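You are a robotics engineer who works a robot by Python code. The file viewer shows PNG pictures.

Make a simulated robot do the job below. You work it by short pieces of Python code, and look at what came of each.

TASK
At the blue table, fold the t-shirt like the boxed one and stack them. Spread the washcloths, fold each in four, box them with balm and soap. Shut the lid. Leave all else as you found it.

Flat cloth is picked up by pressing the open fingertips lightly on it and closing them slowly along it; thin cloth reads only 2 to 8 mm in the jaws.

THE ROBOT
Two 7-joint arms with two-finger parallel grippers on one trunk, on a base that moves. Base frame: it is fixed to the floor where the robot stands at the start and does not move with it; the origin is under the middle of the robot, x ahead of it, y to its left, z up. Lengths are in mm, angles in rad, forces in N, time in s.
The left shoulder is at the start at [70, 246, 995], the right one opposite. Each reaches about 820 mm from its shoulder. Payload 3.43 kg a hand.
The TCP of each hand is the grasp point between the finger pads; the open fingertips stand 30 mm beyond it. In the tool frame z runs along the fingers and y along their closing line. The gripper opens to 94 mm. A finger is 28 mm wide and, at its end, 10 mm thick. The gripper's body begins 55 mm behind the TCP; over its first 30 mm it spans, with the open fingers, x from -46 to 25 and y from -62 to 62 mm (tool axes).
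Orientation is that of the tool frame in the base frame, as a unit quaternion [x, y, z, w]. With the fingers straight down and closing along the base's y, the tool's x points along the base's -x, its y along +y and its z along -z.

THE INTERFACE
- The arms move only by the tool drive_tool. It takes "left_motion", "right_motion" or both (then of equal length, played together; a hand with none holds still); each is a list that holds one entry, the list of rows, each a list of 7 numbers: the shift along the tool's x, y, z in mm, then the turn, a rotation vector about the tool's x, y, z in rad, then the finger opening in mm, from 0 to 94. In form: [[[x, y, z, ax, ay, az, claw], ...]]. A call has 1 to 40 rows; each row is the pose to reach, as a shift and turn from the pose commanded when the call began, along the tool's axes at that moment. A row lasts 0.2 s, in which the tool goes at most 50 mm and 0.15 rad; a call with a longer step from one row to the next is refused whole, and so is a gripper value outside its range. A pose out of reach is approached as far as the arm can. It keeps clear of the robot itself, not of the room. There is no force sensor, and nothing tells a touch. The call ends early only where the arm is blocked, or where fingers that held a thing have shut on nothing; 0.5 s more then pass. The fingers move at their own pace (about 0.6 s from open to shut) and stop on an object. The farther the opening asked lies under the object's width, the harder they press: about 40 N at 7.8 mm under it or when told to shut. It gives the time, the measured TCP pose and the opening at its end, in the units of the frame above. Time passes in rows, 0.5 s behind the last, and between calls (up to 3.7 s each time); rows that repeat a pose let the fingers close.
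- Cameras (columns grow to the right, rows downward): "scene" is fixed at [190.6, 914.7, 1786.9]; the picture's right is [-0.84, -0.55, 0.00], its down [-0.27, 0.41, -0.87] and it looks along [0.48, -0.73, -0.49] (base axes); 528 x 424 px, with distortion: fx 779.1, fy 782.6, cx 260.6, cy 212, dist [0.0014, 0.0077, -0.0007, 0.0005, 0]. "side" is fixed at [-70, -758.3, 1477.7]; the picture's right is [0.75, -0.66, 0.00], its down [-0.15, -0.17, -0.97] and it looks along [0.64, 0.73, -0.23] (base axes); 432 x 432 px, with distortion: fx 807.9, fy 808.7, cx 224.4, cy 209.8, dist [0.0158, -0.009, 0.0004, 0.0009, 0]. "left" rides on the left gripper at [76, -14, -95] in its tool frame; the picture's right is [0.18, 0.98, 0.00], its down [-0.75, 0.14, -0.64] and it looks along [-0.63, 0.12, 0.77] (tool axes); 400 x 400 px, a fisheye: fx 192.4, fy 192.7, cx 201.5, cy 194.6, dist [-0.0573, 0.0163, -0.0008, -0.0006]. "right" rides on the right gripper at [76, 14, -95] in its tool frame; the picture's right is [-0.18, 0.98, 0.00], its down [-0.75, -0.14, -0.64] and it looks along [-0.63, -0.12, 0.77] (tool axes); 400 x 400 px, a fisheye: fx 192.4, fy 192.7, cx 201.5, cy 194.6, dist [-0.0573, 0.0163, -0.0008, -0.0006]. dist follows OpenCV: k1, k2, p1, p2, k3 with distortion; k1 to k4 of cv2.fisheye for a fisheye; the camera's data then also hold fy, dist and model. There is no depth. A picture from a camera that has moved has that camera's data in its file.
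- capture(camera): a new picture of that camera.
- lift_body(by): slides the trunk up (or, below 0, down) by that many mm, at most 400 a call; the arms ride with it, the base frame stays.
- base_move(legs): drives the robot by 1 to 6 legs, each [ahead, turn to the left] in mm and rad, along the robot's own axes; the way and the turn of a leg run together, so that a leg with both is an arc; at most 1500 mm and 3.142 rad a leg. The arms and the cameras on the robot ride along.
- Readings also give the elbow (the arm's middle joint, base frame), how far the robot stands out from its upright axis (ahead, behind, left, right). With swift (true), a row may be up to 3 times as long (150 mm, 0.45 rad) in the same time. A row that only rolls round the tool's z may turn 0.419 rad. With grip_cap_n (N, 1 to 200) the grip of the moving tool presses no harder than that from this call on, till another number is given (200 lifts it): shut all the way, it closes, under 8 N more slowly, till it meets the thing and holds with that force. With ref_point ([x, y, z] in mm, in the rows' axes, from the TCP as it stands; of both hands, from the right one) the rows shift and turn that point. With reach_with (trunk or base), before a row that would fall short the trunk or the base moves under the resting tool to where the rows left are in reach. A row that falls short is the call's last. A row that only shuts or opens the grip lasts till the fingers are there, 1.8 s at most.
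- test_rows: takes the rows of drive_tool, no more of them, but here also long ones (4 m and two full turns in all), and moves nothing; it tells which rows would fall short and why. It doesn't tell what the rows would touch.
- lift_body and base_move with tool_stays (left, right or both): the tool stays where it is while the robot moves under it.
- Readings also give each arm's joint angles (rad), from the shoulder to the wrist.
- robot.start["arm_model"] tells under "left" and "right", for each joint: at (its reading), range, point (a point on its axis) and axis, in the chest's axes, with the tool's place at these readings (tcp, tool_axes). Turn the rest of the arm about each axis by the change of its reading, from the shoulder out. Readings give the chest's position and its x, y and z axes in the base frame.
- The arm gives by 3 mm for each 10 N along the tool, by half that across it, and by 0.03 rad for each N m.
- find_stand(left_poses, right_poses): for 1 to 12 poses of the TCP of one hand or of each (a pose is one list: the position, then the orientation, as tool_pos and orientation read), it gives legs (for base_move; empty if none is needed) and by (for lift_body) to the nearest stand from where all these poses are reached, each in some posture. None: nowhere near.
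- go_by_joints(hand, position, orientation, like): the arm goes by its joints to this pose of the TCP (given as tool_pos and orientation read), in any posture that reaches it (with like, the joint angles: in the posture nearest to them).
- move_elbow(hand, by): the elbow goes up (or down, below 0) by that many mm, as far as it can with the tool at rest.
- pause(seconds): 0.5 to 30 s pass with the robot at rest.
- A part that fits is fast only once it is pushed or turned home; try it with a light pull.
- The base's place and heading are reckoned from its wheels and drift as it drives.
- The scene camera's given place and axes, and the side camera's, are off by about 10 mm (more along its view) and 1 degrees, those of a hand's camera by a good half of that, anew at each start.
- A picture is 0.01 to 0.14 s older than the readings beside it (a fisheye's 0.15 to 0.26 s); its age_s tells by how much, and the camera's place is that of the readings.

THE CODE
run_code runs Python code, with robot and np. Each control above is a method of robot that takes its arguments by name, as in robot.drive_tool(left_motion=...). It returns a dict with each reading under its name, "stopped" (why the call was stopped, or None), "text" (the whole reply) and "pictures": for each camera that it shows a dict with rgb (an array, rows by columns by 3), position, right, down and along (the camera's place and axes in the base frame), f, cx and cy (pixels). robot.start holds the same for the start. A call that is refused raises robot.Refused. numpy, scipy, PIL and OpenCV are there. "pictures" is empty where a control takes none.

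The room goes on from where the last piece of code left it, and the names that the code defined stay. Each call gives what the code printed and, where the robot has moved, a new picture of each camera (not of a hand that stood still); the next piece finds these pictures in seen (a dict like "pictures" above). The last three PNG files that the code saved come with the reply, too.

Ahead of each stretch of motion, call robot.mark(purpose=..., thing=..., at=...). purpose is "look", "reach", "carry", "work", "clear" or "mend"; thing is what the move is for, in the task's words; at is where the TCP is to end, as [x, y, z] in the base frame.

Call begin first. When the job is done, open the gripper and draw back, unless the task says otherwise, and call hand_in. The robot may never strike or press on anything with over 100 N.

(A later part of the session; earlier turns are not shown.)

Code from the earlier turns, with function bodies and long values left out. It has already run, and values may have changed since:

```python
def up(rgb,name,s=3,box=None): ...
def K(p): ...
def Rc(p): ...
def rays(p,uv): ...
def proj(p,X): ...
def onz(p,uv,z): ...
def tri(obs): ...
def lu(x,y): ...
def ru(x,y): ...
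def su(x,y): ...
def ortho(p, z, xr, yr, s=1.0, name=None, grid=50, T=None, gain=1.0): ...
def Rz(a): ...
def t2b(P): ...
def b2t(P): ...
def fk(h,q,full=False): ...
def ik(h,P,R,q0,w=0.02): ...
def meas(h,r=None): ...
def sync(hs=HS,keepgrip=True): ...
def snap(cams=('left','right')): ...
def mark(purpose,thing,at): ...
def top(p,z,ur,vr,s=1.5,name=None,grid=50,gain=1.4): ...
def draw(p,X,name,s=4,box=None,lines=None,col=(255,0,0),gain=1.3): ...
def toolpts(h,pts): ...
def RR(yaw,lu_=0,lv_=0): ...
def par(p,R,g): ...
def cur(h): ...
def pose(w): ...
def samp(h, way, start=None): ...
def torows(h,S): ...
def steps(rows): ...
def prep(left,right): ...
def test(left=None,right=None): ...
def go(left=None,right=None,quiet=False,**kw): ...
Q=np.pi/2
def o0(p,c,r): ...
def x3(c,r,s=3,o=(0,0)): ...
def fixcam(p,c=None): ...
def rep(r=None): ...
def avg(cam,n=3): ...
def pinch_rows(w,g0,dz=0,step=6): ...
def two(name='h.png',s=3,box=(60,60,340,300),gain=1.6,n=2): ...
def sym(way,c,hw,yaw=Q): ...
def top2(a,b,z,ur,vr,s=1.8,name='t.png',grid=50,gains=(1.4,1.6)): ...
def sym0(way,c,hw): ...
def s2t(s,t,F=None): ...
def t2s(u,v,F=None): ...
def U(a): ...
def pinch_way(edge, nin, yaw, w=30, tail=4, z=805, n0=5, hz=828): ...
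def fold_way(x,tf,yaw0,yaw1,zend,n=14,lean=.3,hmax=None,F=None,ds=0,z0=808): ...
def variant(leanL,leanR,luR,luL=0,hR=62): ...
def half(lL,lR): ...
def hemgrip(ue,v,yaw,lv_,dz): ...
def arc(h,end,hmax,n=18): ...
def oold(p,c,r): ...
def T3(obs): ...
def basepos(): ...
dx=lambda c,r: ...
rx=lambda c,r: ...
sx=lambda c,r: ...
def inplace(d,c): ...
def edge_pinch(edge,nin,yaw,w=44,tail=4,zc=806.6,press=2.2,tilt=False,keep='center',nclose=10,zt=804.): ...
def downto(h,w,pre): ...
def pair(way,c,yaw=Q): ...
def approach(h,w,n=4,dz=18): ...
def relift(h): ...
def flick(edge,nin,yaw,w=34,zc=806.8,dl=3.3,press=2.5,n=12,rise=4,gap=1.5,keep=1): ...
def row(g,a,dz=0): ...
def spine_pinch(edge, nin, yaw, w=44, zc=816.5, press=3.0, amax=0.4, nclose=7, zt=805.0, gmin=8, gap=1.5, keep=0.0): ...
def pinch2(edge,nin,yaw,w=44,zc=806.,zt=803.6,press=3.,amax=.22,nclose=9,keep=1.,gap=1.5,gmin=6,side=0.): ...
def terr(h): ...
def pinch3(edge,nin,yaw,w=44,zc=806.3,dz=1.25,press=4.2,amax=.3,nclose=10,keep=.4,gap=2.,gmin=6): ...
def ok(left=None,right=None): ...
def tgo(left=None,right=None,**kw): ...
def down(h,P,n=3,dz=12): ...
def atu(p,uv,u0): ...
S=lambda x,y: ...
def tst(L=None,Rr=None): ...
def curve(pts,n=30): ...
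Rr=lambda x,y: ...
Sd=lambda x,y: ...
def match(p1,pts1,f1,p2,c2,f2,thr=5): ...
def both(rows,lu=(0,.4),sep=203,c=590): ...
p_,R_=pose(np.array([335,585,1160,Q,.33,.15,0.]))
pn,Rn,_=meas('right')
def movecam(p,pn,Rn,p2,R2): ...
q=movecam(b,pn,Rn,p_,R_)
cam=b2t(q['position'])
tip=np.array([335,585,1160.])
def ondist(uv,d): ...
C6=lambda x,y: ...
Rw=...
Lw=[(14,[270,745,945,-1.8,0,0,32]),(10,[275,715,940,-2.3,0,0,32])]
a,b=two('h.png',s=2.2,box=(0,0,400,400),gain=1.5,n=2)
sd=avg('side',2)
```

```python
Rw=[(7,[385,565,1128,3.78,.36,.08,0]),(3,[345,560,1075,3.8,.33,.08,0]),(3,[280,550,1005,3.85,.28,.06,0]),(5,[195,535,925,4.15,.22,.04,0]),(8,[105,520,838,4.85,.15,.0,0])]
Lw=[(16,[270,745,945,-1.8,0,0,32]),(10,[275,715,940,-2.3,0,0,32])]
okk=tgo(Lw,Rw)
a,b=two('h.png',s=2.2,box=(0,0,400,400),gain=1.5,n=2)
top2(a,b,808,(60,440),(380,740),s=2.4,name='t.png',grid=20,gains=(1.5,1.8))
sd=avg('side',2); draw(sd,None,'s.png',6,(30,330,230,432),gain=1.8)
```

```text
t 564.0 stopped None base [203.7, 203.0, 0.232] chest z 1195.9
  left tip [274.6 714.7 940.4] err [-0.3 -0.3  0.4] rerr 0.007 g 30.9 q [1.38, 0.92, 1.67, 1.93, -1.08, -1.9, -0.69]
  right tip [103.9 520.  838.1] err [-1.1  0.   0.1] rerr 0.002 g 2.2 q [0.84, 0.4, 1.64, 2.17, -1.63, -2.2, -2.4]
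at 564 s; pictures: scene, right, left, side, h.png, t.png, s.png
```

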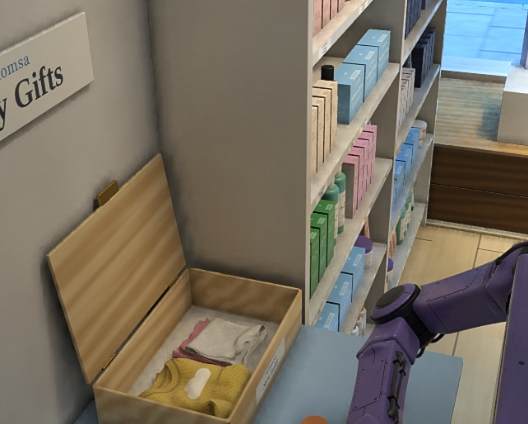

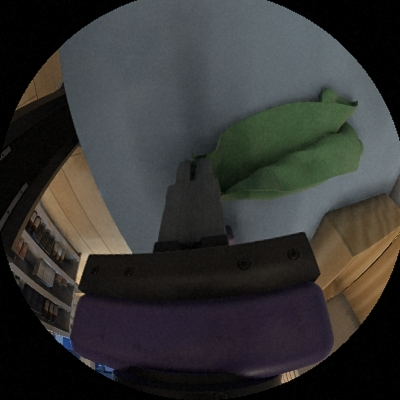

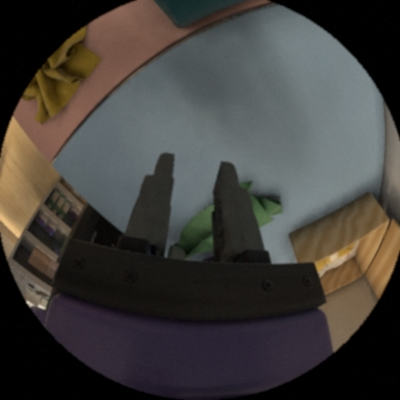

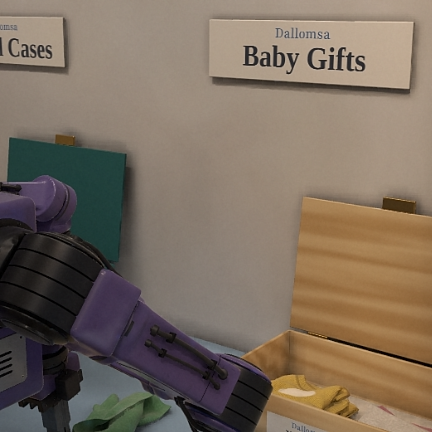

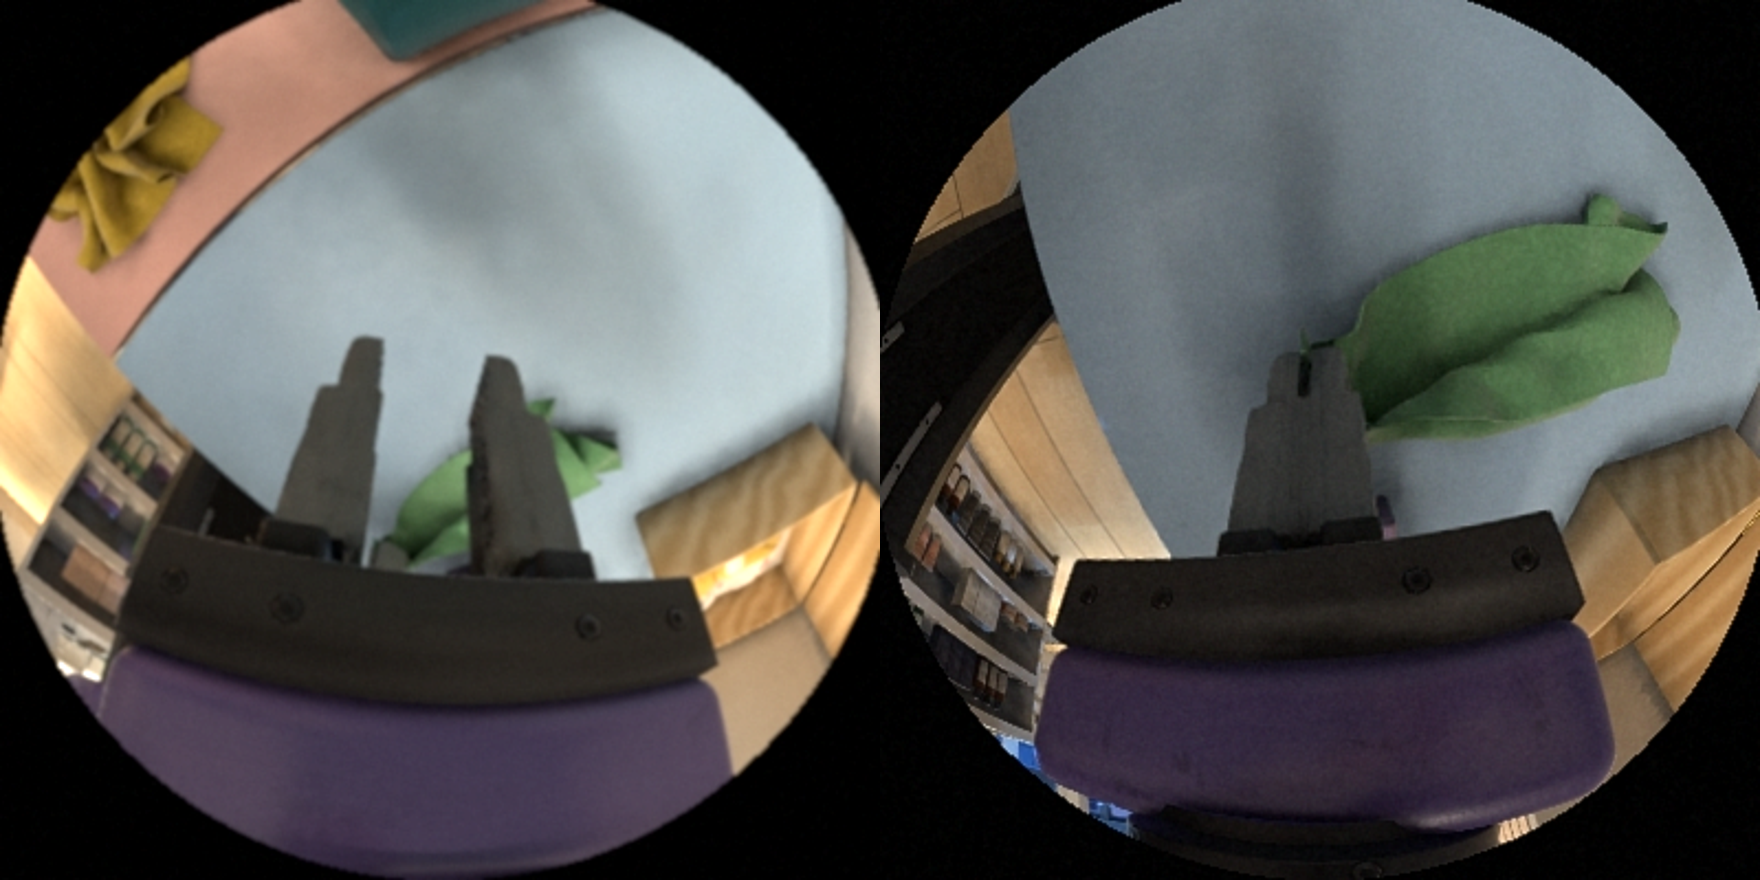

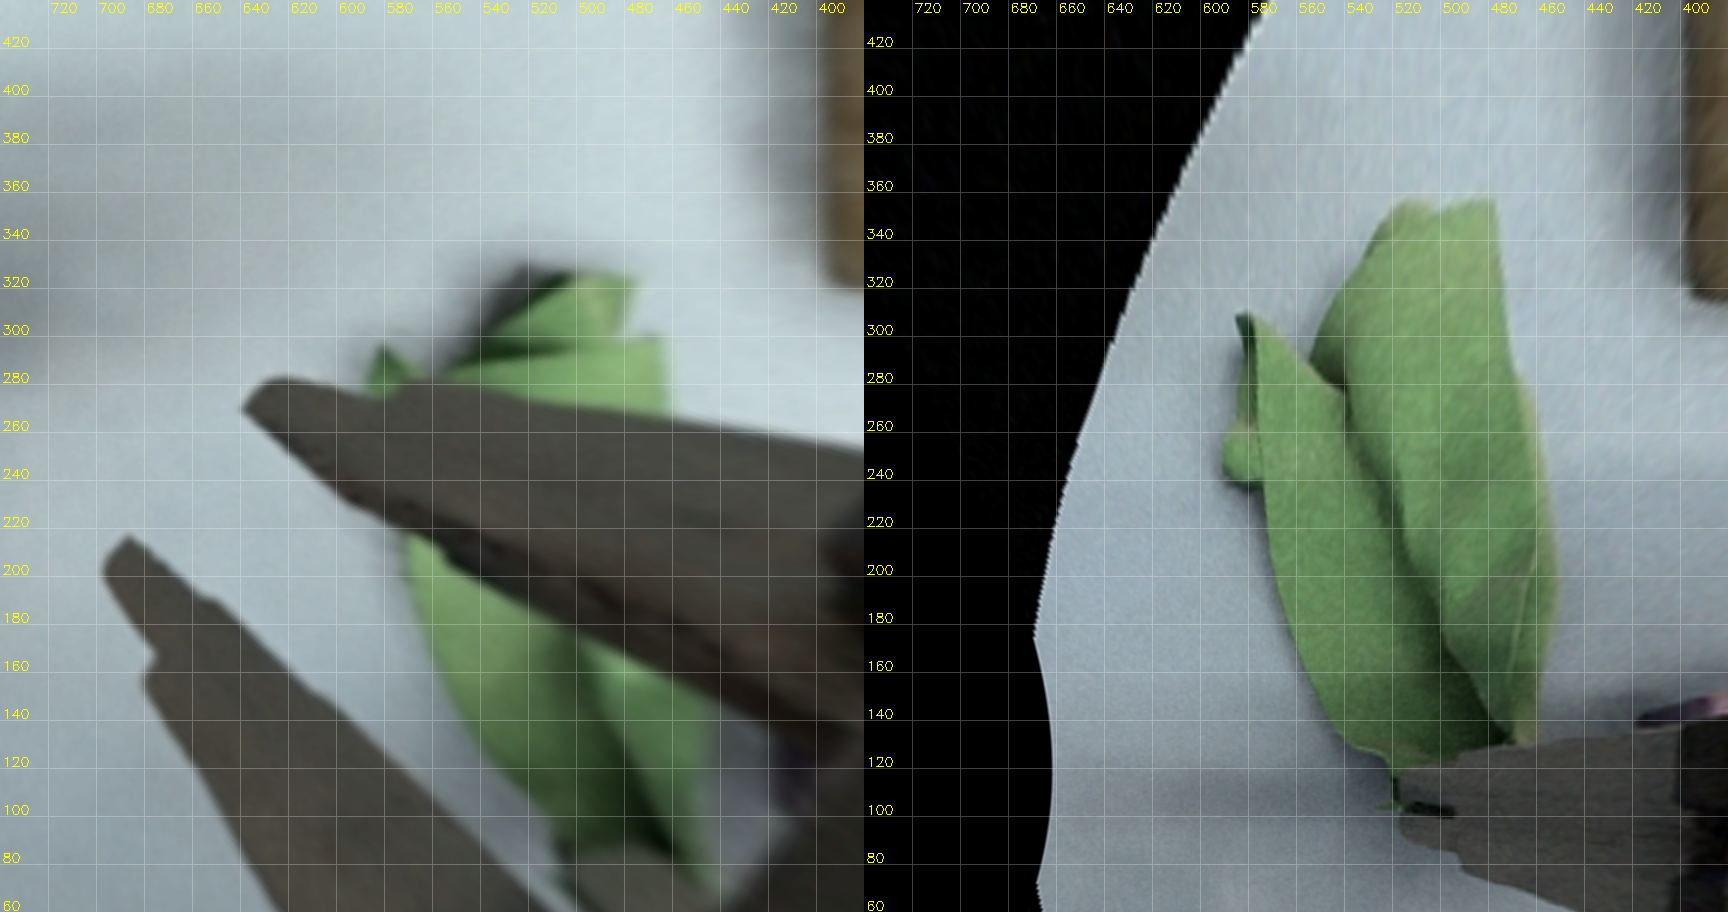

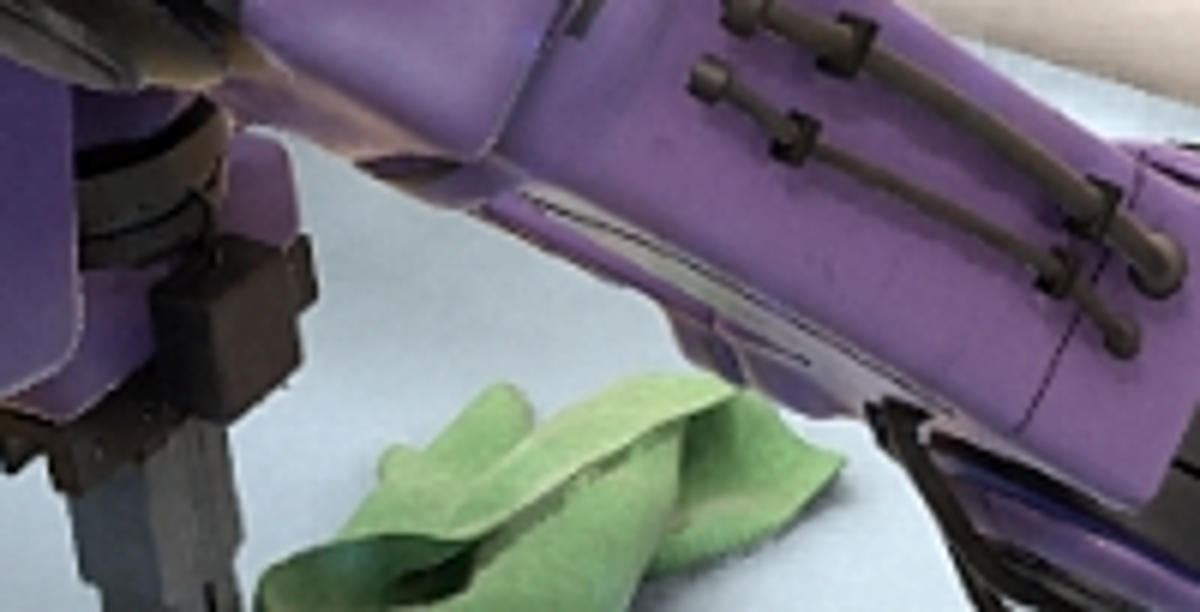

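```python
a=avg('left',6); b=avg('right',5); sd=avg('side',4)
draw(a,None,'h.png',10,(205,165,300,250),gain=1.8)
draw(b,None,'h2.png',9,(270,75,375,195),gain=2.6)
draw(sd,None,'s.png',10,(70,380,180,432),gain=1.8)
```

```text
at 564 s; pictures: h.png, h2.png, s.png
```

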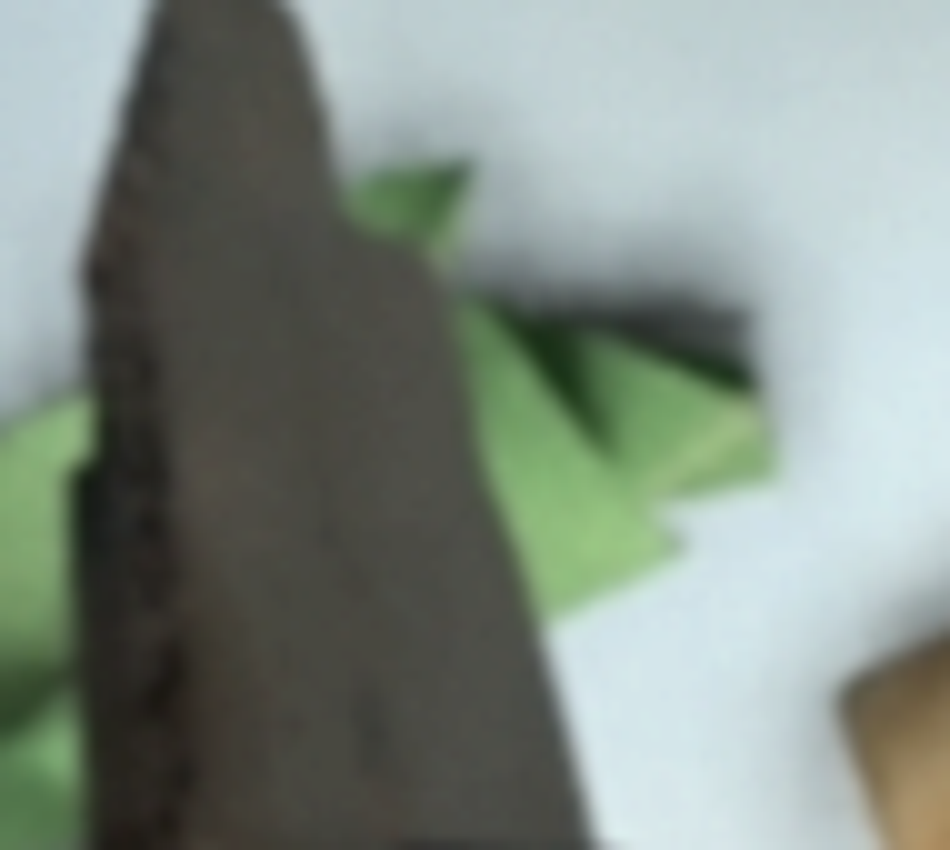

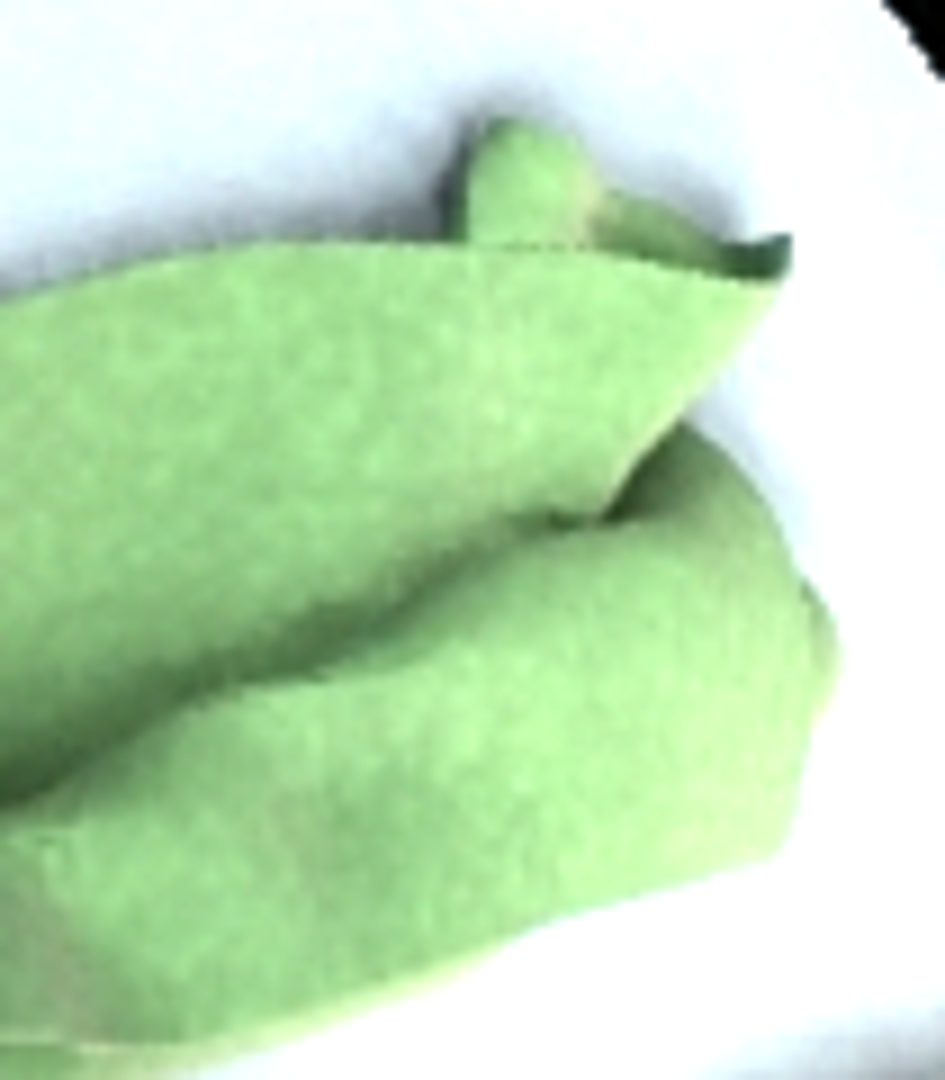

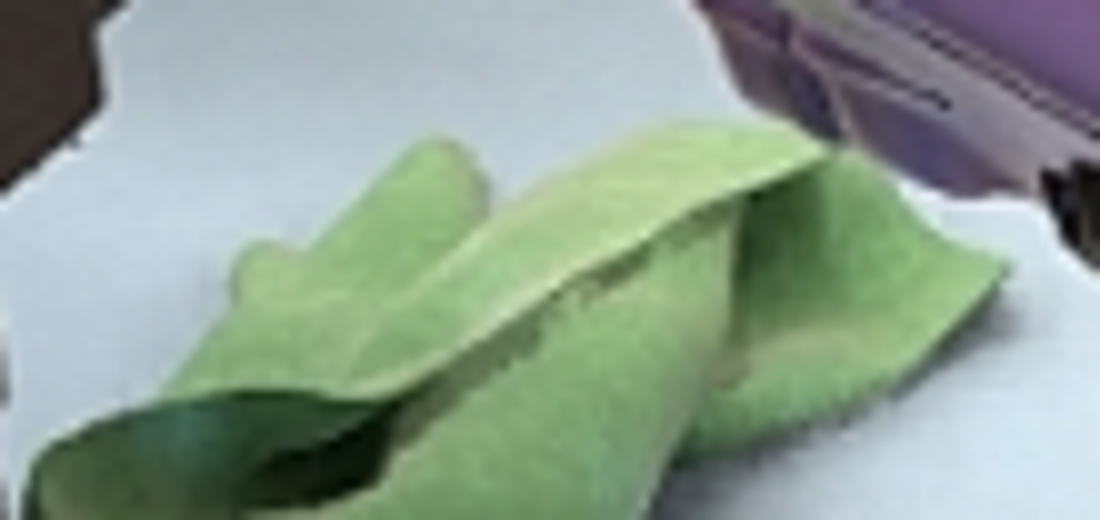

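```python
L=lambda x,y:(x/10+205-.45,y/10+165-.45); Rr=lambda x,y:(x/9+270-.44,y/9+75-.44); Sd=lambda x,y:(x/10+70-.45,y/10+380-.45)
print('B',T3([(a,L(686,548)),(b,Rr(782,855)),(sd,Sd(832,155))]))
print('A',T3([(a,L(778,478)),(sd,Sd(1012,268))]))
print('Dtip',T3([(a,L(472,162)),(b,Rr(792,238))]))
print('Dfold',T3([(b,Rr(780,285)),(sd,Sd(435,140))]),T3([(b,Rr(780,285)),(a,L(445,245))]))
print('bump',T3([(b,Rr(510,120)),(sd,Sd(260,240))]))
redge=[(0,300),(250,243),(470,245),(600,250),(720,275),(780,285)]
match(sd,[(165,395),(225,320),(305,255),(360,195),(410,145)],Sd,b,redge,Rr,2.5)
redge2=[(0,1040),(200,1042),(400,980),(560,918),(782,855)]
match(sd,[(740,195),(650,240),(560,285),(450,365)],Sd,b,redge2,Rr,2.5)
redge3=[(782,855),(808,720),(795,570),(750,470),(685,420)]
match(a,[(640,490),(590,425),(530,345),(480,300)],L,b,redge3,Rr,2.5)
```

```text
B (array([304.8, 501.9, 837.5]), [2.1, 0.7, 2.0])
A (array([325.9, 479.1, 813.5]), [2.4, 2.4])
Dtip (array([297.2, 586.4, 815.7]), [0.7, 0.7])
Dfold (array([288.6, 579.9, 823.5]), [1.4, 1.4]) (array([287.6, 579.8, 822.5]), [0.1, 0.1])
bump (array([249.6, 589.5, 812.8]), [6.2, 6.2])
(165, 395) [([214.0, 571.0, 810.0], 0.1, [304.0, 243.0])]
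(225, 320) [([232.0, 575.0, 815.0], 0.1, [454.0, 245.0])]
(305, 255) [([254.0, 578.0, 817.0], 0.2, [593.0, 250.0])]
(360, 195) [([270.0, 579.0, 822.0], 0.1, [701.0, 271.0])]
(410, 145) [([283.0, 580.0, 826.0], 0.2, [780.0, 285.0])]
(740, 195) [([283.0, 502.0, 839.0], 0.2, [703.0, 877.0])]
(650, 240) [([260.0, 501.0, 841.0], 0.2, [604.0, 905.0])]
(560, 285) [([236.0, 499.0, 843.0], 0.1, [488.0, 946.0])]
(450, 365) [([205.0, 494.0, 844.0], 0.0, [284.0, 1016.0])]
(640, 490) [([300.0, 523.0, 837.0], 0.1, [806.0, 730.0])]
(590, 425) [([296.0, 538.0, 832.0], 0.2, [799.0, 615.0]), ([296.0, 538.0, 832.0], 0.2, [798.0, 609.0])]
(530, 345) [([292.0, 551.0, 822.0], 0.2, [759.0, 489.0]), ([292.0, 552.0, 822.0], 0.2, [756.0, 484.0])]
(480, 300) [([287.0, 556.0, 812.0], 0.1, [690.0, 424.0])]
at 564 s; pictures: none, as the robot has not moved
```

```python
mark('reach','green washcloth',(268,572,815))
okk=tgo([(5,[270,620,905,-2.85,0,0,30]),(4,[268,577,858,-3.04,0,0,30])],None)
a=avg('left',6); draw(a,None,'h.png',5,(110,60,300,250),gain=1.7)
top(a,818,(200,340),(470,620),6,'t.png',10,1.7)
```

```text
t 566.3 stopped None base [203.7, 203.0, 0.232] chest z 1195.4
  left tip [268.4 576.3 858.5] err [ 0.5 -0.8  0.5] rerr 0.002 g 30.9 q [1.21, 0.49, 1.64, 1.72, -1.32, -1.84, -1.25]
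  right tip [104.1 519.7 838.3] err [-0.8 -0.2  0.3] rerr 0.002 g 2.2 q [0.84, 0.4, 1.64, 2.17, -1.63, -2.2, -2.4]
at 566 s; pictures: scene, left, side, h.png, t.png
```

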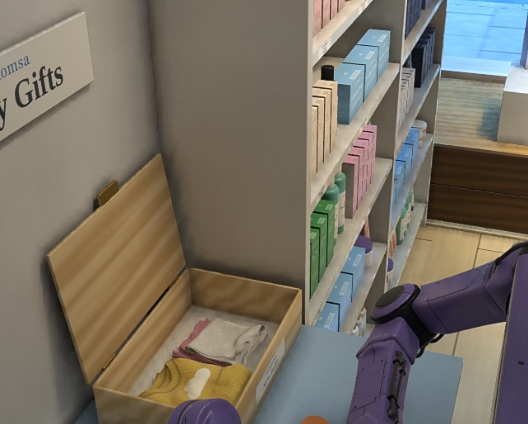

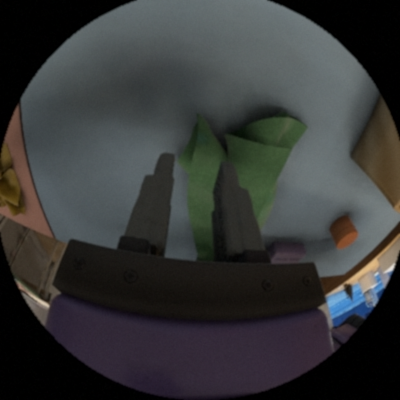

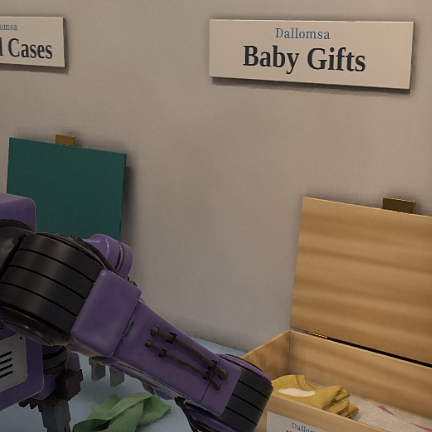

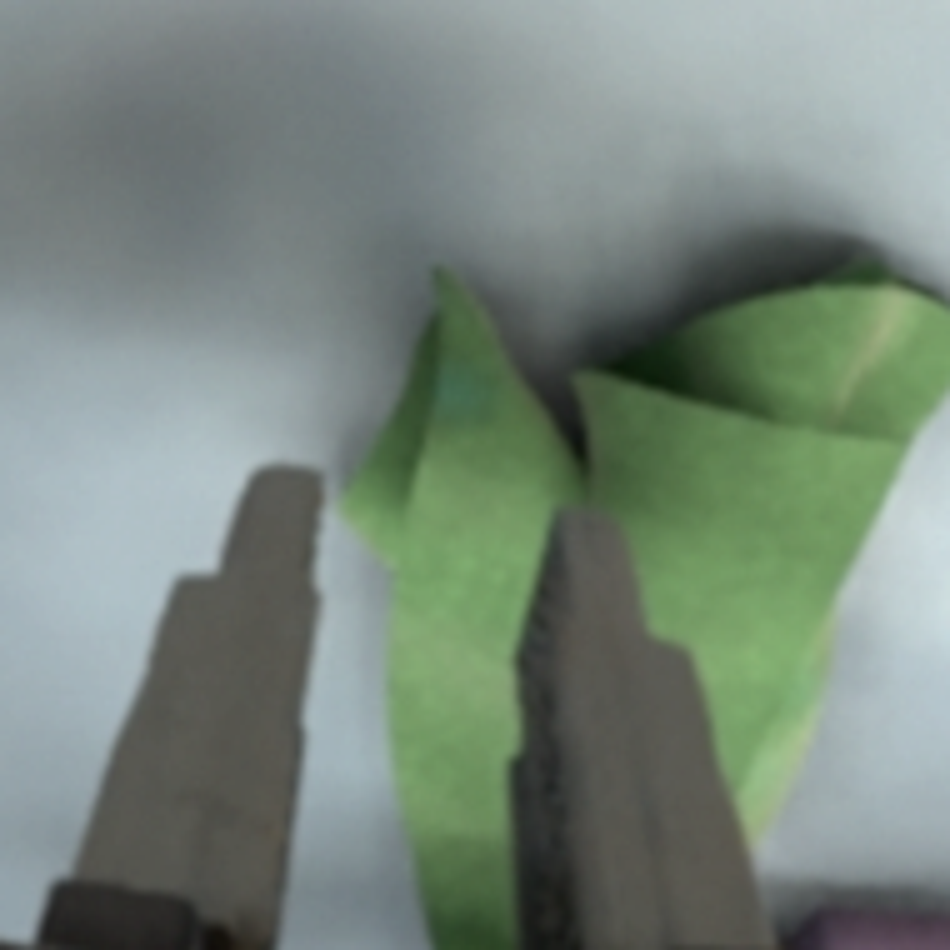

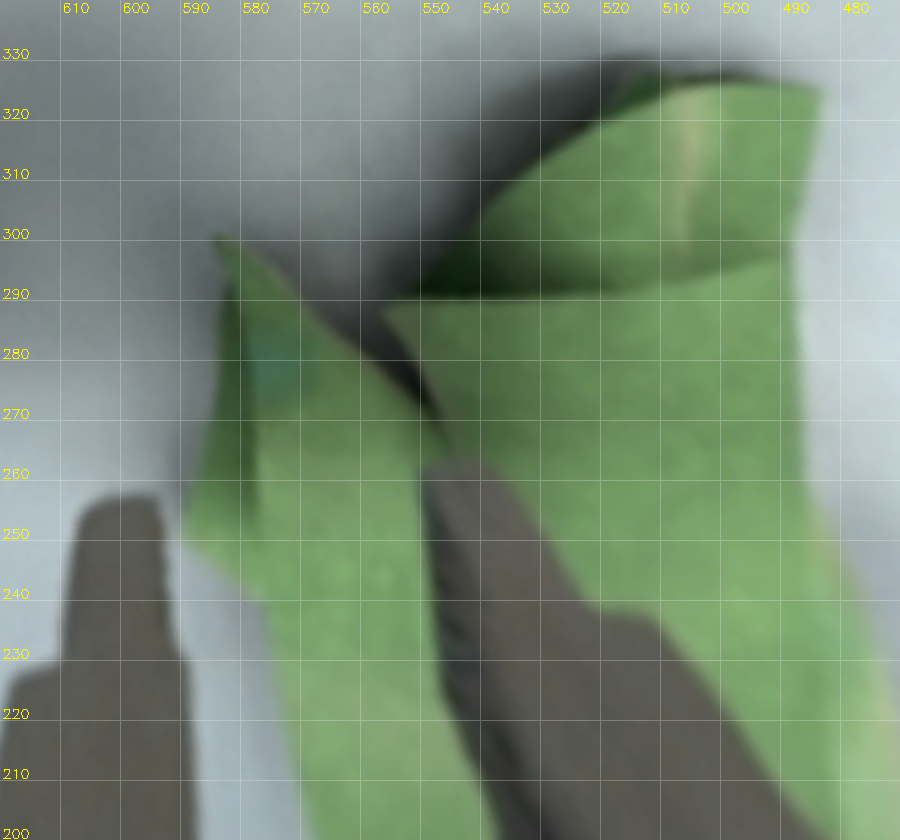

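```python
L=lambda x,y:(x/5+110-.4,y/5+60-.4)
print('tip',T3([(a,L(436,266)),(b,Rr(792,238))]))
print('B',T3([(a,L(910,440)),(b,Rr(782,855))]))
print('top edge'); match(a,[(440,315),(430,400),(415,480),(398,560),(388,680)],L,b,[(0,300),(250,243),(470,245),(600,250),(720,275),(780,285),(792,238)],Rr,2)
print('low edge'); match(a,[(420,345),(400,395),(372,450),(343,505),(365,540)],L,b,[(792,238),(720,243),(660,205),(600,188),(575,140),(510,118),(470,165),(462,235)],Rr,3)
print('fold'); match(a,[(480,310),(520,380),(560,435)],L,b,[(792,238),(780,285),(720,370),(640,465),(610,515)],Rr,3)
```

```text
tip (array([299.9, 584.8, 814.4]), [0.8, 0.8])
B (array([304.2, 502.7, 838.4]), [0.3, 0.3])
top edge
(440, 315) [([293.0, 582.0, 819.0], 0.2, [784.0, 269.0])]
(430, 400) [([271.0, 577.0, 806.0], 0.6, [619.0, 254.0]), ([273.0, 577.0, 809.0], 0.5, [640.0, 258.0]), ([274.0, 578.0, 813.0], 0.3, [671.0, 265.0]), ([276.0, 578.0, 817.0], 0.1, [702.0, 271.0]), ([277.0, 579.0, 820.0], 0.0, [723.0, 276.0])]
(415, 480) [([256.0, 576.0, 811.0], 0.0, [567.0, 249.0]), ([260.0, 577.0, 817.0], 0.5, [619.0, 254.0]), ([261.0, 578.0, 819.0], 0.6, [640.0, 258.0]), ([262.0, 578.0, 822.0], 0.7, [661.0, 263.0]), ([263.0, 578.0, 824.0], 0.8, [682.0, 267.0]), ([265.0, 579.0, 826.0], 0.9, [702.0, 271.0]), ([267.0, 579.0, 830.0], 1.1, [734.0, 277.0])]
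(398, 560) [([239.0, 575.0, 814.0], 0.0, [492.0, 246.0]), ([248.0, 578.0, 827.0], 1.4, [619.0, 254.0]), ([249.0, 579.0, 829.0], 1.5, [640.0, 258.0]), ([250.0, 579.0, 830.0], 1.5, [650.0, 261.0]), ([252.0, 579.0, 832.0], 1.6, [671.0, 265.0]), ([253.0, 579.0, 834.0], 1.7, [692.0, 269.0]), ([254.0, 579.0, 835.0], 1.7, [702.0, 271.0]), ([256.0, 580.0, 838.0], 1.9, [734.0, 277.0])]
(388, 680) [([203.0, 569.0, 807.0], 0.1, [207.0, 253.0]), ([203.0, 569.0, 808.0], 0.1, [217.0, 250.0]), ([208.0, 571.0, 813.0], 1.0, [280.0, 243.0])]
low edge
(420, 345) [([285.0, 583.0, 815.0], 0.1, [734.0, 242.0]), ([285.0, 583.0, 814.0], 0.1, [728.0, 242.0]), ([284.0, 583.0, 811.0], 0.0, [702.0, 232.0]), ([281.0, 583.0, 804.0], 0.9, [658.0, 204.0]), ([281.0, 583.0, 803.0], 0.9, [652.0, 203.0]), ([280.0, 583.0, 802.0], 0.9, [646.0, 201.0]), ([280.0, 583.0, 801.0], 0.9, [641.0, 200.0]), ([280.0, 583.0, 801.0], 0.9, [635.0, 198.0]), ([280.0, 583.0, 800.0], 0.9, [630.0, 196.0]), ([279.0, 583.0, 799.0], 0.9, [624.0, 195.0]), ([279.0, 583.0, 798.0], 0.9, [618.0, 193.0]), ([279.0, 582.0, 797.0], 0.9, [613.0, 192.0]), ([278.0, 582.0, 796.0], 0.8, [601.0, 188.0]), ([271.0, 580.0, 776.0], 0.1, [470.0, 166.0])]
(400, 395) [([278.0, 584.0, 822.0], 0.0, [740.0, 242.0]), ([275.0, 584.0, 816.0], 0.0, [692.0, 225.0]), ([273.0, 584.0, 811.0], 0.6, [658.0, 204.0]), ([273.0, 584.0, 810.0], 0.6, [652.0, 203.0]), ([272.0, 584.0, 809.0], 0.6, [646.0, 201.0]), ([272.0, 584.0, 808.0], 0.6, [641.0, 200.0]), ([272.0, 584.0, 808.0], 0.6, [635.0, 198.0]), ([271.0, 584.0, 806.0], 0.5, [624.0, 195.0]), ([271.0, 584.0, 805.0], 0.5, [618.0, 193.0]), ([270.0, 584.0, 805.0], 0.5, [613.0, 192.0]), ([270.0, 584.0, 804.0], 0.5, [607.0, 190.0]), ([270.0, 584.0, 803.0], 0.5, [601.0, 188.0]), ([262.0, 582.0, 785.0], 0.0, [473.0, 161.0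])]
(372, 450) [([271.0, 587.0, 832.0], 0.1, [775.0, 239.0]), ([271.0, 587.0, 831.0], 0.1, [769.0, 240.0]), ([267.0, 585.0, 824.0], 1.0, [702.0, 232.0]), ([264.0, 586.0, 819.0], 0.3, [663.0, 207.0]), ([264.0, 586.0, 818.0], 0.3, [658.0, 204.0]), ([264.0, 586.0, 817.0], 0.3, [652.0, 203.0]), ([263.0, 586.0, 817.0], 0.3, [646.0, 201.0]), ([263.0, 586.0, 816.0], 0.3, [641.0, 200.0]), ([263.0, 586.0, 815.0], 0.3, [635.0, 198.0]), ([262.0, 586.0, 815.0], 0.3, [630.0, 196.0]), ([262.0, 586.0, 813.0], 0.4, [618.0, 193.0]), ([261.0, 585.0, 812.0], 0.4, [613.0, 192.0]), ([261.0, 585.0, 812.0], 0.4, [607.0, 190.0]), ([260.0, 586.0, 810.0], 0.1, [595.0, 179.0]), ([258.0, 588.0, 806.0], 2.2, [567.0, 137.0]), ([258.0, 588.0, 806.0], 2.2, [561.0, 135.0]), ([258.0, 588.0, 805.0], 2.2, [556.0, 134.0]), ([257.0, 588.0, 804.0], 2.3, [545.0, 130.0]), ([257.0, 588.0, 803.0], 2.3, [539.0, 128.0]), ([256.0, 588.0, 802.0], 2.3, [534.0, 126.0]), ([256.0, 588.0, 801.0], 2.4, [523.0, 122.0]), ([255.0, 588.0, 800.0], 2.4, [517.0, 120.0]), ([253.0, 585.0, 796.0], 0.1, [485.0, 148.0])]
(343, 505) [([264.0, 589.0, 840.0], 0.4, [792.0, 238.0]), ([259.0, 587.0, 831.0], 2.0, [707.0, 235.0]), ([257.0, 587.0, 828.0], 1.6, [682.0, 219.0]), ([256.0, 588.0, 826.0], 1.3, [663.0, 207.0]), ([256.0, 588.0, 825.0], 1.3, [658.0, 204.0]), ([255.0, 588.0, 824.0], 1.3, [652.0, 203.0]), ([255.0, 588.0, 824.0], 1.3, [646.0, 201.0]), ([255.0, 588.0, 823.0], 1.3, [641.0, 200.0]), ([254.0, 587.0, 823.0], 1.3, [635.0, 198.0]), ([253.0, 587.0, 821.0], 1.4, [624.0, 195.0]), ([253.0, 587.0, 821.0], 1.4, [618.0, 193.0]), ([253.0, 587.0, 820.0], 1.4, [613.0, 192.0]), ([252.0, 587.0, 820.0], 1.4, [607.0, 190.0]), ([251.0, 589.0, 817.0], 0.1, [585.0, 158.0]), ([250.0, 590.0, 814.0], 1.0, [567.0, 137.0]), ([249.0, 590.0, 814.0], 1.0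, [561.0, 135.0]), ([249.0, 590.0, 813.0], 1.0, [556.0, 134.0]), ([248.0, 590.0, 812.0], 1.1, [545.0, 130.0]), ([248.0, 590.0, 811.0], 1.1, [539.0, 128.0]), ([247.0, 590.0, 811.0], 1.1, [534.0, 126.0]), ([247.0, 590.0, 810.0], 1.1, [528.0, 124.0]), ([247.0, 590.0, 810.0], 1.1, [523.0, 122.0]), ([245.0, 588.0, 807.0], 0.1, [496.0, 134.0])]
(365, 540) [([256.0, 585.0, 836.0], 0.5, [722.0, 243.0]), ([256.0, 585.0, 835.0], 0.5, [717.0, 241.0]), ([254.0, 585.0, 833.0], 0.8, [697.0, 229.0]), ([252.0, 585.0, 828.0], 1.5, [658.0, 204.0]), ([251.0, 585.0, 828.0], 1.5, [652.0, 203.0]), ([251.0, 585.0, 827.0], 1.5, [646.0, 201.0]), ([251.0, 585.0, 827.0], 1.5, [641.0, 200.0]), ([250.0, 585.0, 826.0], 1.5, [635.0, 198.0]), ([250.0, 585.0, 826.0], 1.5, [630.0, 196.0]), ([249.0, 585.0, 825.0], 1.5, [624.0, 195.0]), ([249.0, 585.0, 824.0], 1.5, [618.0, 193.0]), ([249.0, 585.0, 824.0], 1.5, [613.0, 192.0]), ([248.0, 585.0, 823.0], 1.5, [607.0, 190.0]), ([248.0, 585.0, 823.0], 1.5, [601.0, 188.0]), ([239.0, 582.0, 809.0], 0.0, [469.0, 177.0])]
fold
(480, 310) [([294.0, 575.0, 815.0], 0.1, [762.0, 311.0])]
(520, 380) [([284.0, 564.0, 817.0], 0.0, [714.0, 377.0])]
(560, 435) [([276.0, 554.0, 816.0], 0.0, [660.0, 441.0])]
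at 566 s; pictures: none, as the robot has not moved
```

```python
def pinchhi(inner,nin,yaw,w,zo,zi,amax=.33,n=10):
    nin=np.array(nin,float); nin/=np.linalg.norm(nin); rows=[]
    for k in range(n+3):
        f=min(k/n,1); g=w*(1-f); gg=max(g,5); a=min(np.arcsin(min((zo-zi)/(gg+8),.9)),amax)
        c=np.array(inner,float)-nin*gg/2*np.cos(a)
        rows.append([*c,zo-np.sin(a)*gg/2,yaw,*(-a*nin),g])
    return np.array(rows)
P=pinchhi((270,560),(.1,-1),-3.04,31,815,806.8)
print(P[[0,5,10]].round(2))
okk=tgo(down('left',P,n=3,dz=16),None)
a=avg('left',5); b=avg('right',4); sd=avg('side',3)
draw(a,None,'h.png',7,(140,100,270,220),gain=1.9)
draw(b,None,'h2.png',9,(270,65,375,165),gain=2.6)
draw(sd,None,'s.png',10,(70,380,180,432),gain=1.8)
```

```text
[[268.5 575.1 811.7  -3.   -0.    0.2  31. ]
 [269.3 567.3 812.5  -3.   -0.    0.3  15.5]
 [269.8 562.4 814.2  -3.   -0.    0.3   0. ]]
t 567.8 stopped None base [203.7, 203.0, 0.232] chest z 1195.9
  left tip [268.8 574.4 814.1] err [ 0.2 -0.6  2.3] rerr 0.003 g 30.8 q [1.21, 0.32, 1.51, 1.53, -1.33, -1.95, -1.17]
  right tip [103.8 519.6 838.5] err [-1.2 -0.3  0.5] rerr 0.002 g 2.2 q [0.84, 0.4, 1.64, 2.17, -1.63, -2.19, -2.4]
at 568 s; pictures: scene, left, side, h.png, h2.png, s.png
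```

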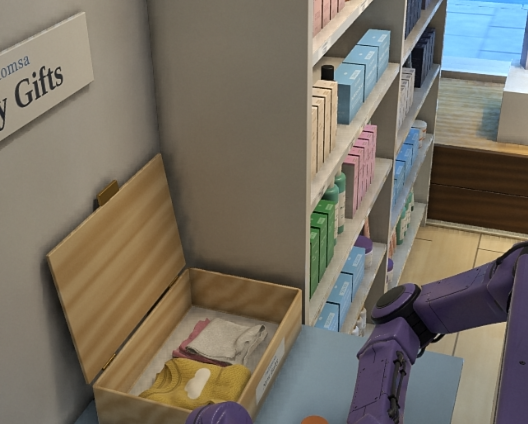

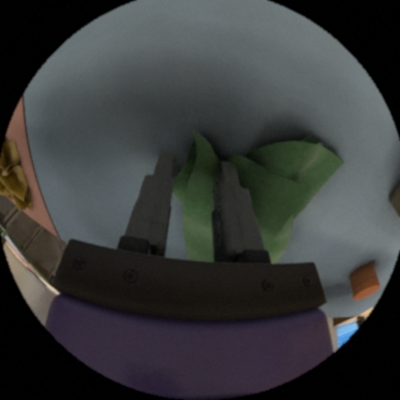

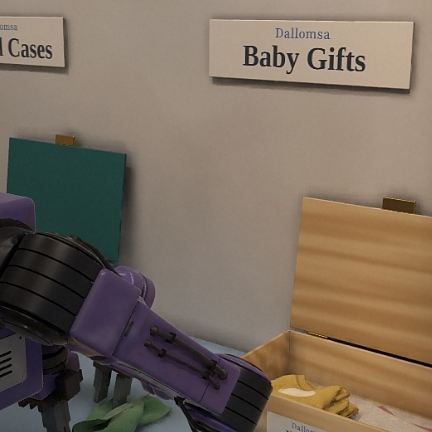

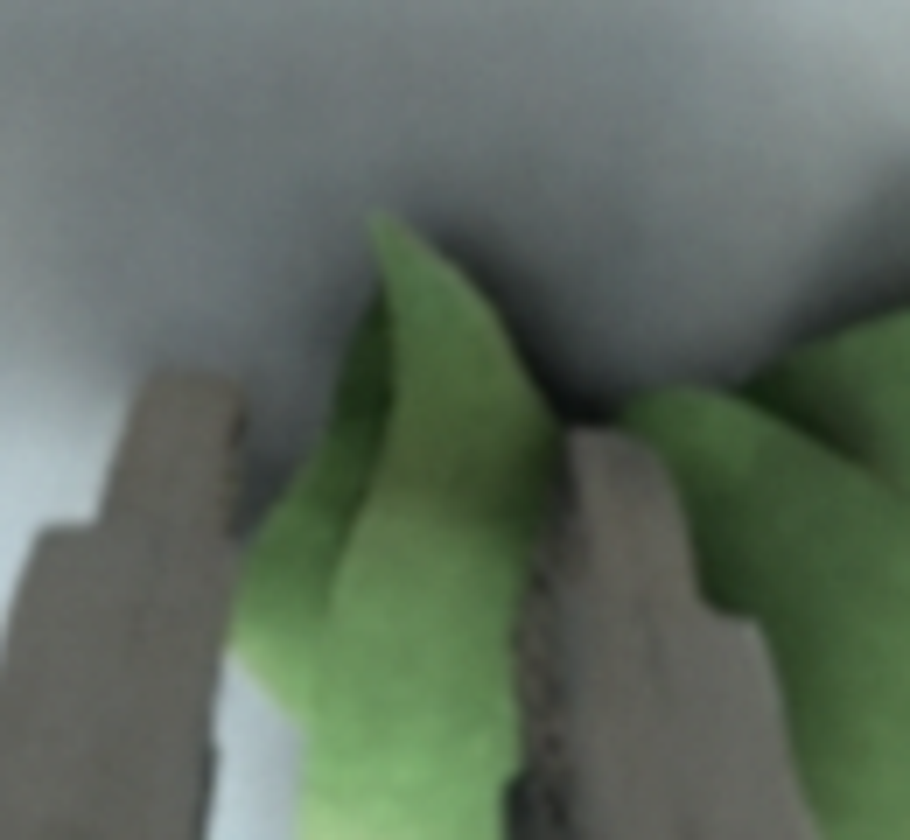

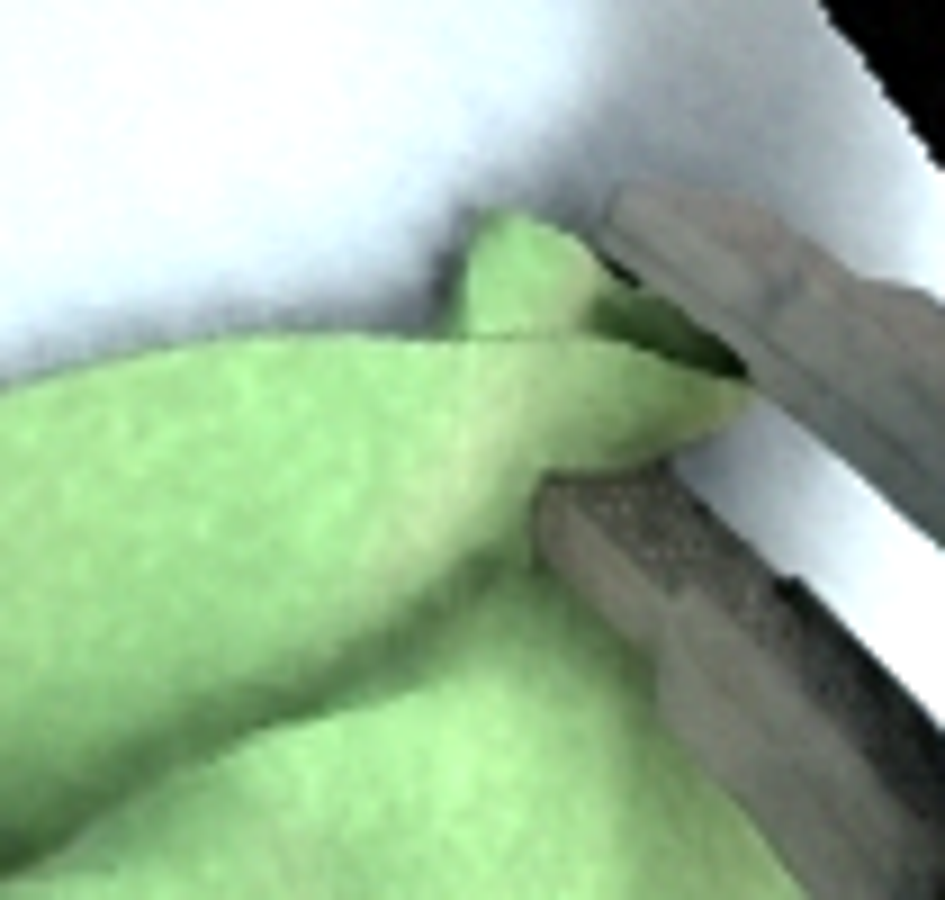

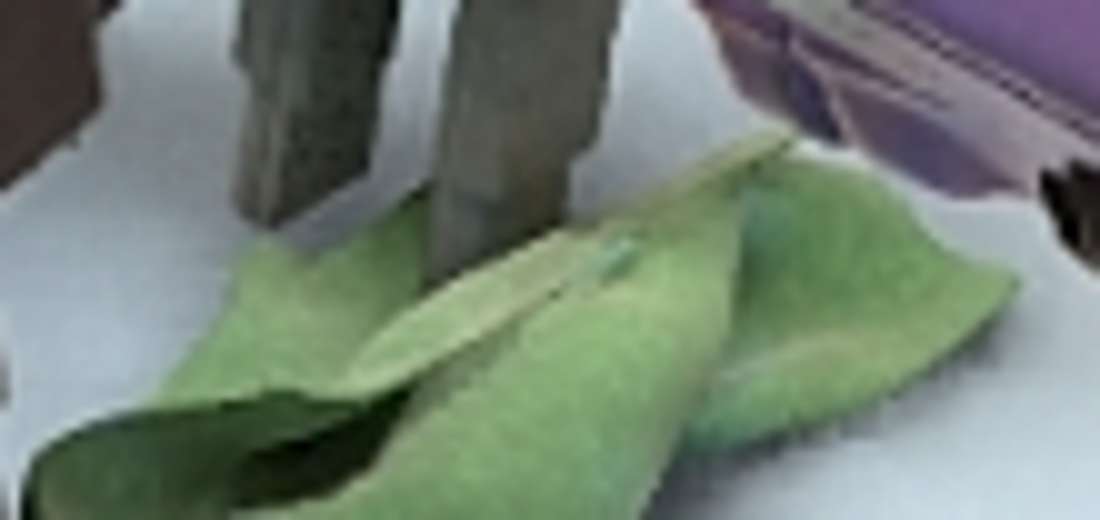

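```python
L=lambda x,y:(x/7+140-.43,y/7+100-.43); Rr=lambda x,y:(x/9+270-.44,y/9+65-.44)
def best(p1,pts1,f1,p2,c2,f2):
    rc=curve(c2,60)
    for q in pts1:
        res=[T3([(p2,f2(*p)),(p1,f1(*q))]) for p in rc]; e=np.array([r[1][0] for r in res]); o=np.argsort(e)[:4]
        print(q,[(res[i][0].round().tolist(),e[i]) for i in o])
best(a,[(385,285),(396,360),(390,440),(365,510),(335,590),(312,690)],L,b,[(250,335),(470,340),(600,340),(680,360),(760,388)],Rr)
best(sd,[(420,192),(390,213),(350,240),(305,265)],Sd,b,[(250,335),(470,340),(600,340),(680,360),(760,388)],Rr)
```

```text
(385, 285) [([294.0, 578.0, 816.0], np.float64(2.6)), ([293.0, 578.0, 815.0], np.float64(2.7)), ([292.0, 578.0, 814.0], np.float64(2.8)), ([292.0, 578.0, 812.0], np.float64(3.0))]
(396, 360) [([288.0, 577.0, 819.0], np.float64(0.6)), ([288.0, 577.0, 818.0], np.float64(0.7)), ([287.0, 577.0, 817.0], np.float64(0.8)), ([287.0, 577.0, 816.0], np.float64(0.9))]
(390, 440) [([277.0, 577.0, 814.0], np.float64(0.1)), ([276.0, 576.0, 812.0], np.float64(0.1)), ([277.0, 577.0, 813.0], np.float64(0.1)), ([275.0, 576.0, 811.0], np.float64(0.2))]
(365, 510) [([268.0, 577.0, 814.0], np.float64(0.0)), ([267.0, 577.0, 813.0], np.float64(0.1)), ([269.0, 577.0, 815.0], np.float64(0.1)), ([267.0, 577.0, 812.0], np.float64(0.2))]
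(335, 590) [([258.0, 577.0, 815.0], np.float64(0.0)), ([259.0, 577.0, 816.0], np.float64(0.1)), ([259.0, 577.0, 817.0], np.float64(0.2)), ([257.0, 577.0, 814.0], np.float64(0.2))]
(312, 690) [([246.0, 576.0, 818.0], np.float64(0.0)), ([245.0, 576.0, 817.0], np.float64(0.2)), ([246.0, 576.0, 818.0], np.float64(0.2)), ([244.0, 576.0, 816.0], np.float64(0.4))]
(420, 192) [([282.0, 577.0, 818.0], np.float64(0.2)), ([282.0, 577.0, 819.0], np.float64(0.4)), ([281.0, 577.0, 818.0], np.float64(0.8)), ([283.0, 577.0, 819.0], np.float64(1.0))]
(390, 213) [([275.0, 577.0, 817.0], np.float64(0.1)), ([274.0, 577.0, 817.0], np.float64(0.5)), ([275.0, 577.0, 818.0], np.float64(0.7)), ([274.0, 577.0, 817.0], np.float64(1.0))]
(350, 240) [([265.0, 577.0, 816.0], np.float64(0.2)), ([264.0, 577.0, 816.0], np.float64(0.3)), ([266.0, 577.0, 816.0], np.float64(0.8)), ([264.0, 577.0, 816.0], np.float64(0.9))]
(305, 265) [([254.0, 577.0, 816.0], np.float64(0.1)), ([253.0, 577.0, 816.0], np.float64(0.5)), ([254.0, 577.0, 816.0], np.float64(0.6)), ([252.0, 576.0, 816.0], np.float64(1.0))]
at 568 s; pictures: none, as the robot has not moved
```

```python
P=pinchhi((270,560),(.1,-1),-3.04,29,811.0,806.8)
e=P[-1].copy(); e[2]=875; e[4:6]=[0,0]; e[1]+=22; e[0]-=2
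okk=tgo(np.vstack([samp('left',[(1,P[0])]),P,samp('left',[(5,e)],start=P[-1])]),None)
a=avg('left',3); b=avg('right',3); sd=avg('side',3)
draw(a,None,'h.png',4,(100,60,340,260),gain=1.8)
draw(b,None,'h2.png',5,(190,40,400,220),gain=2.3)
draw(sd,None,'s.png',8,(60,350,190,432),gain=1.8)
```

```text
t 573.0 stopped None base [203.7, 203.0, 0.232] chest z 1195.3
  left tip [268.2 584.4 875.8] err [ 0.4 -0.   0.8] rerr 0.005 g 1.9 q [1.25, 0.52, 1.64, 1.76, -1.28, -1.86, -1.24]
  right tip [104.  519.5 838.2] err [-1.  -0.5  0.2] rerr 0.002 g 2.2 q [0.84, 0.41, 1.64, 2.17, -1.63, -2.2, -2.4]
at 573 s; pictures: scene, left, side, h.png, h2.png, s.png
```

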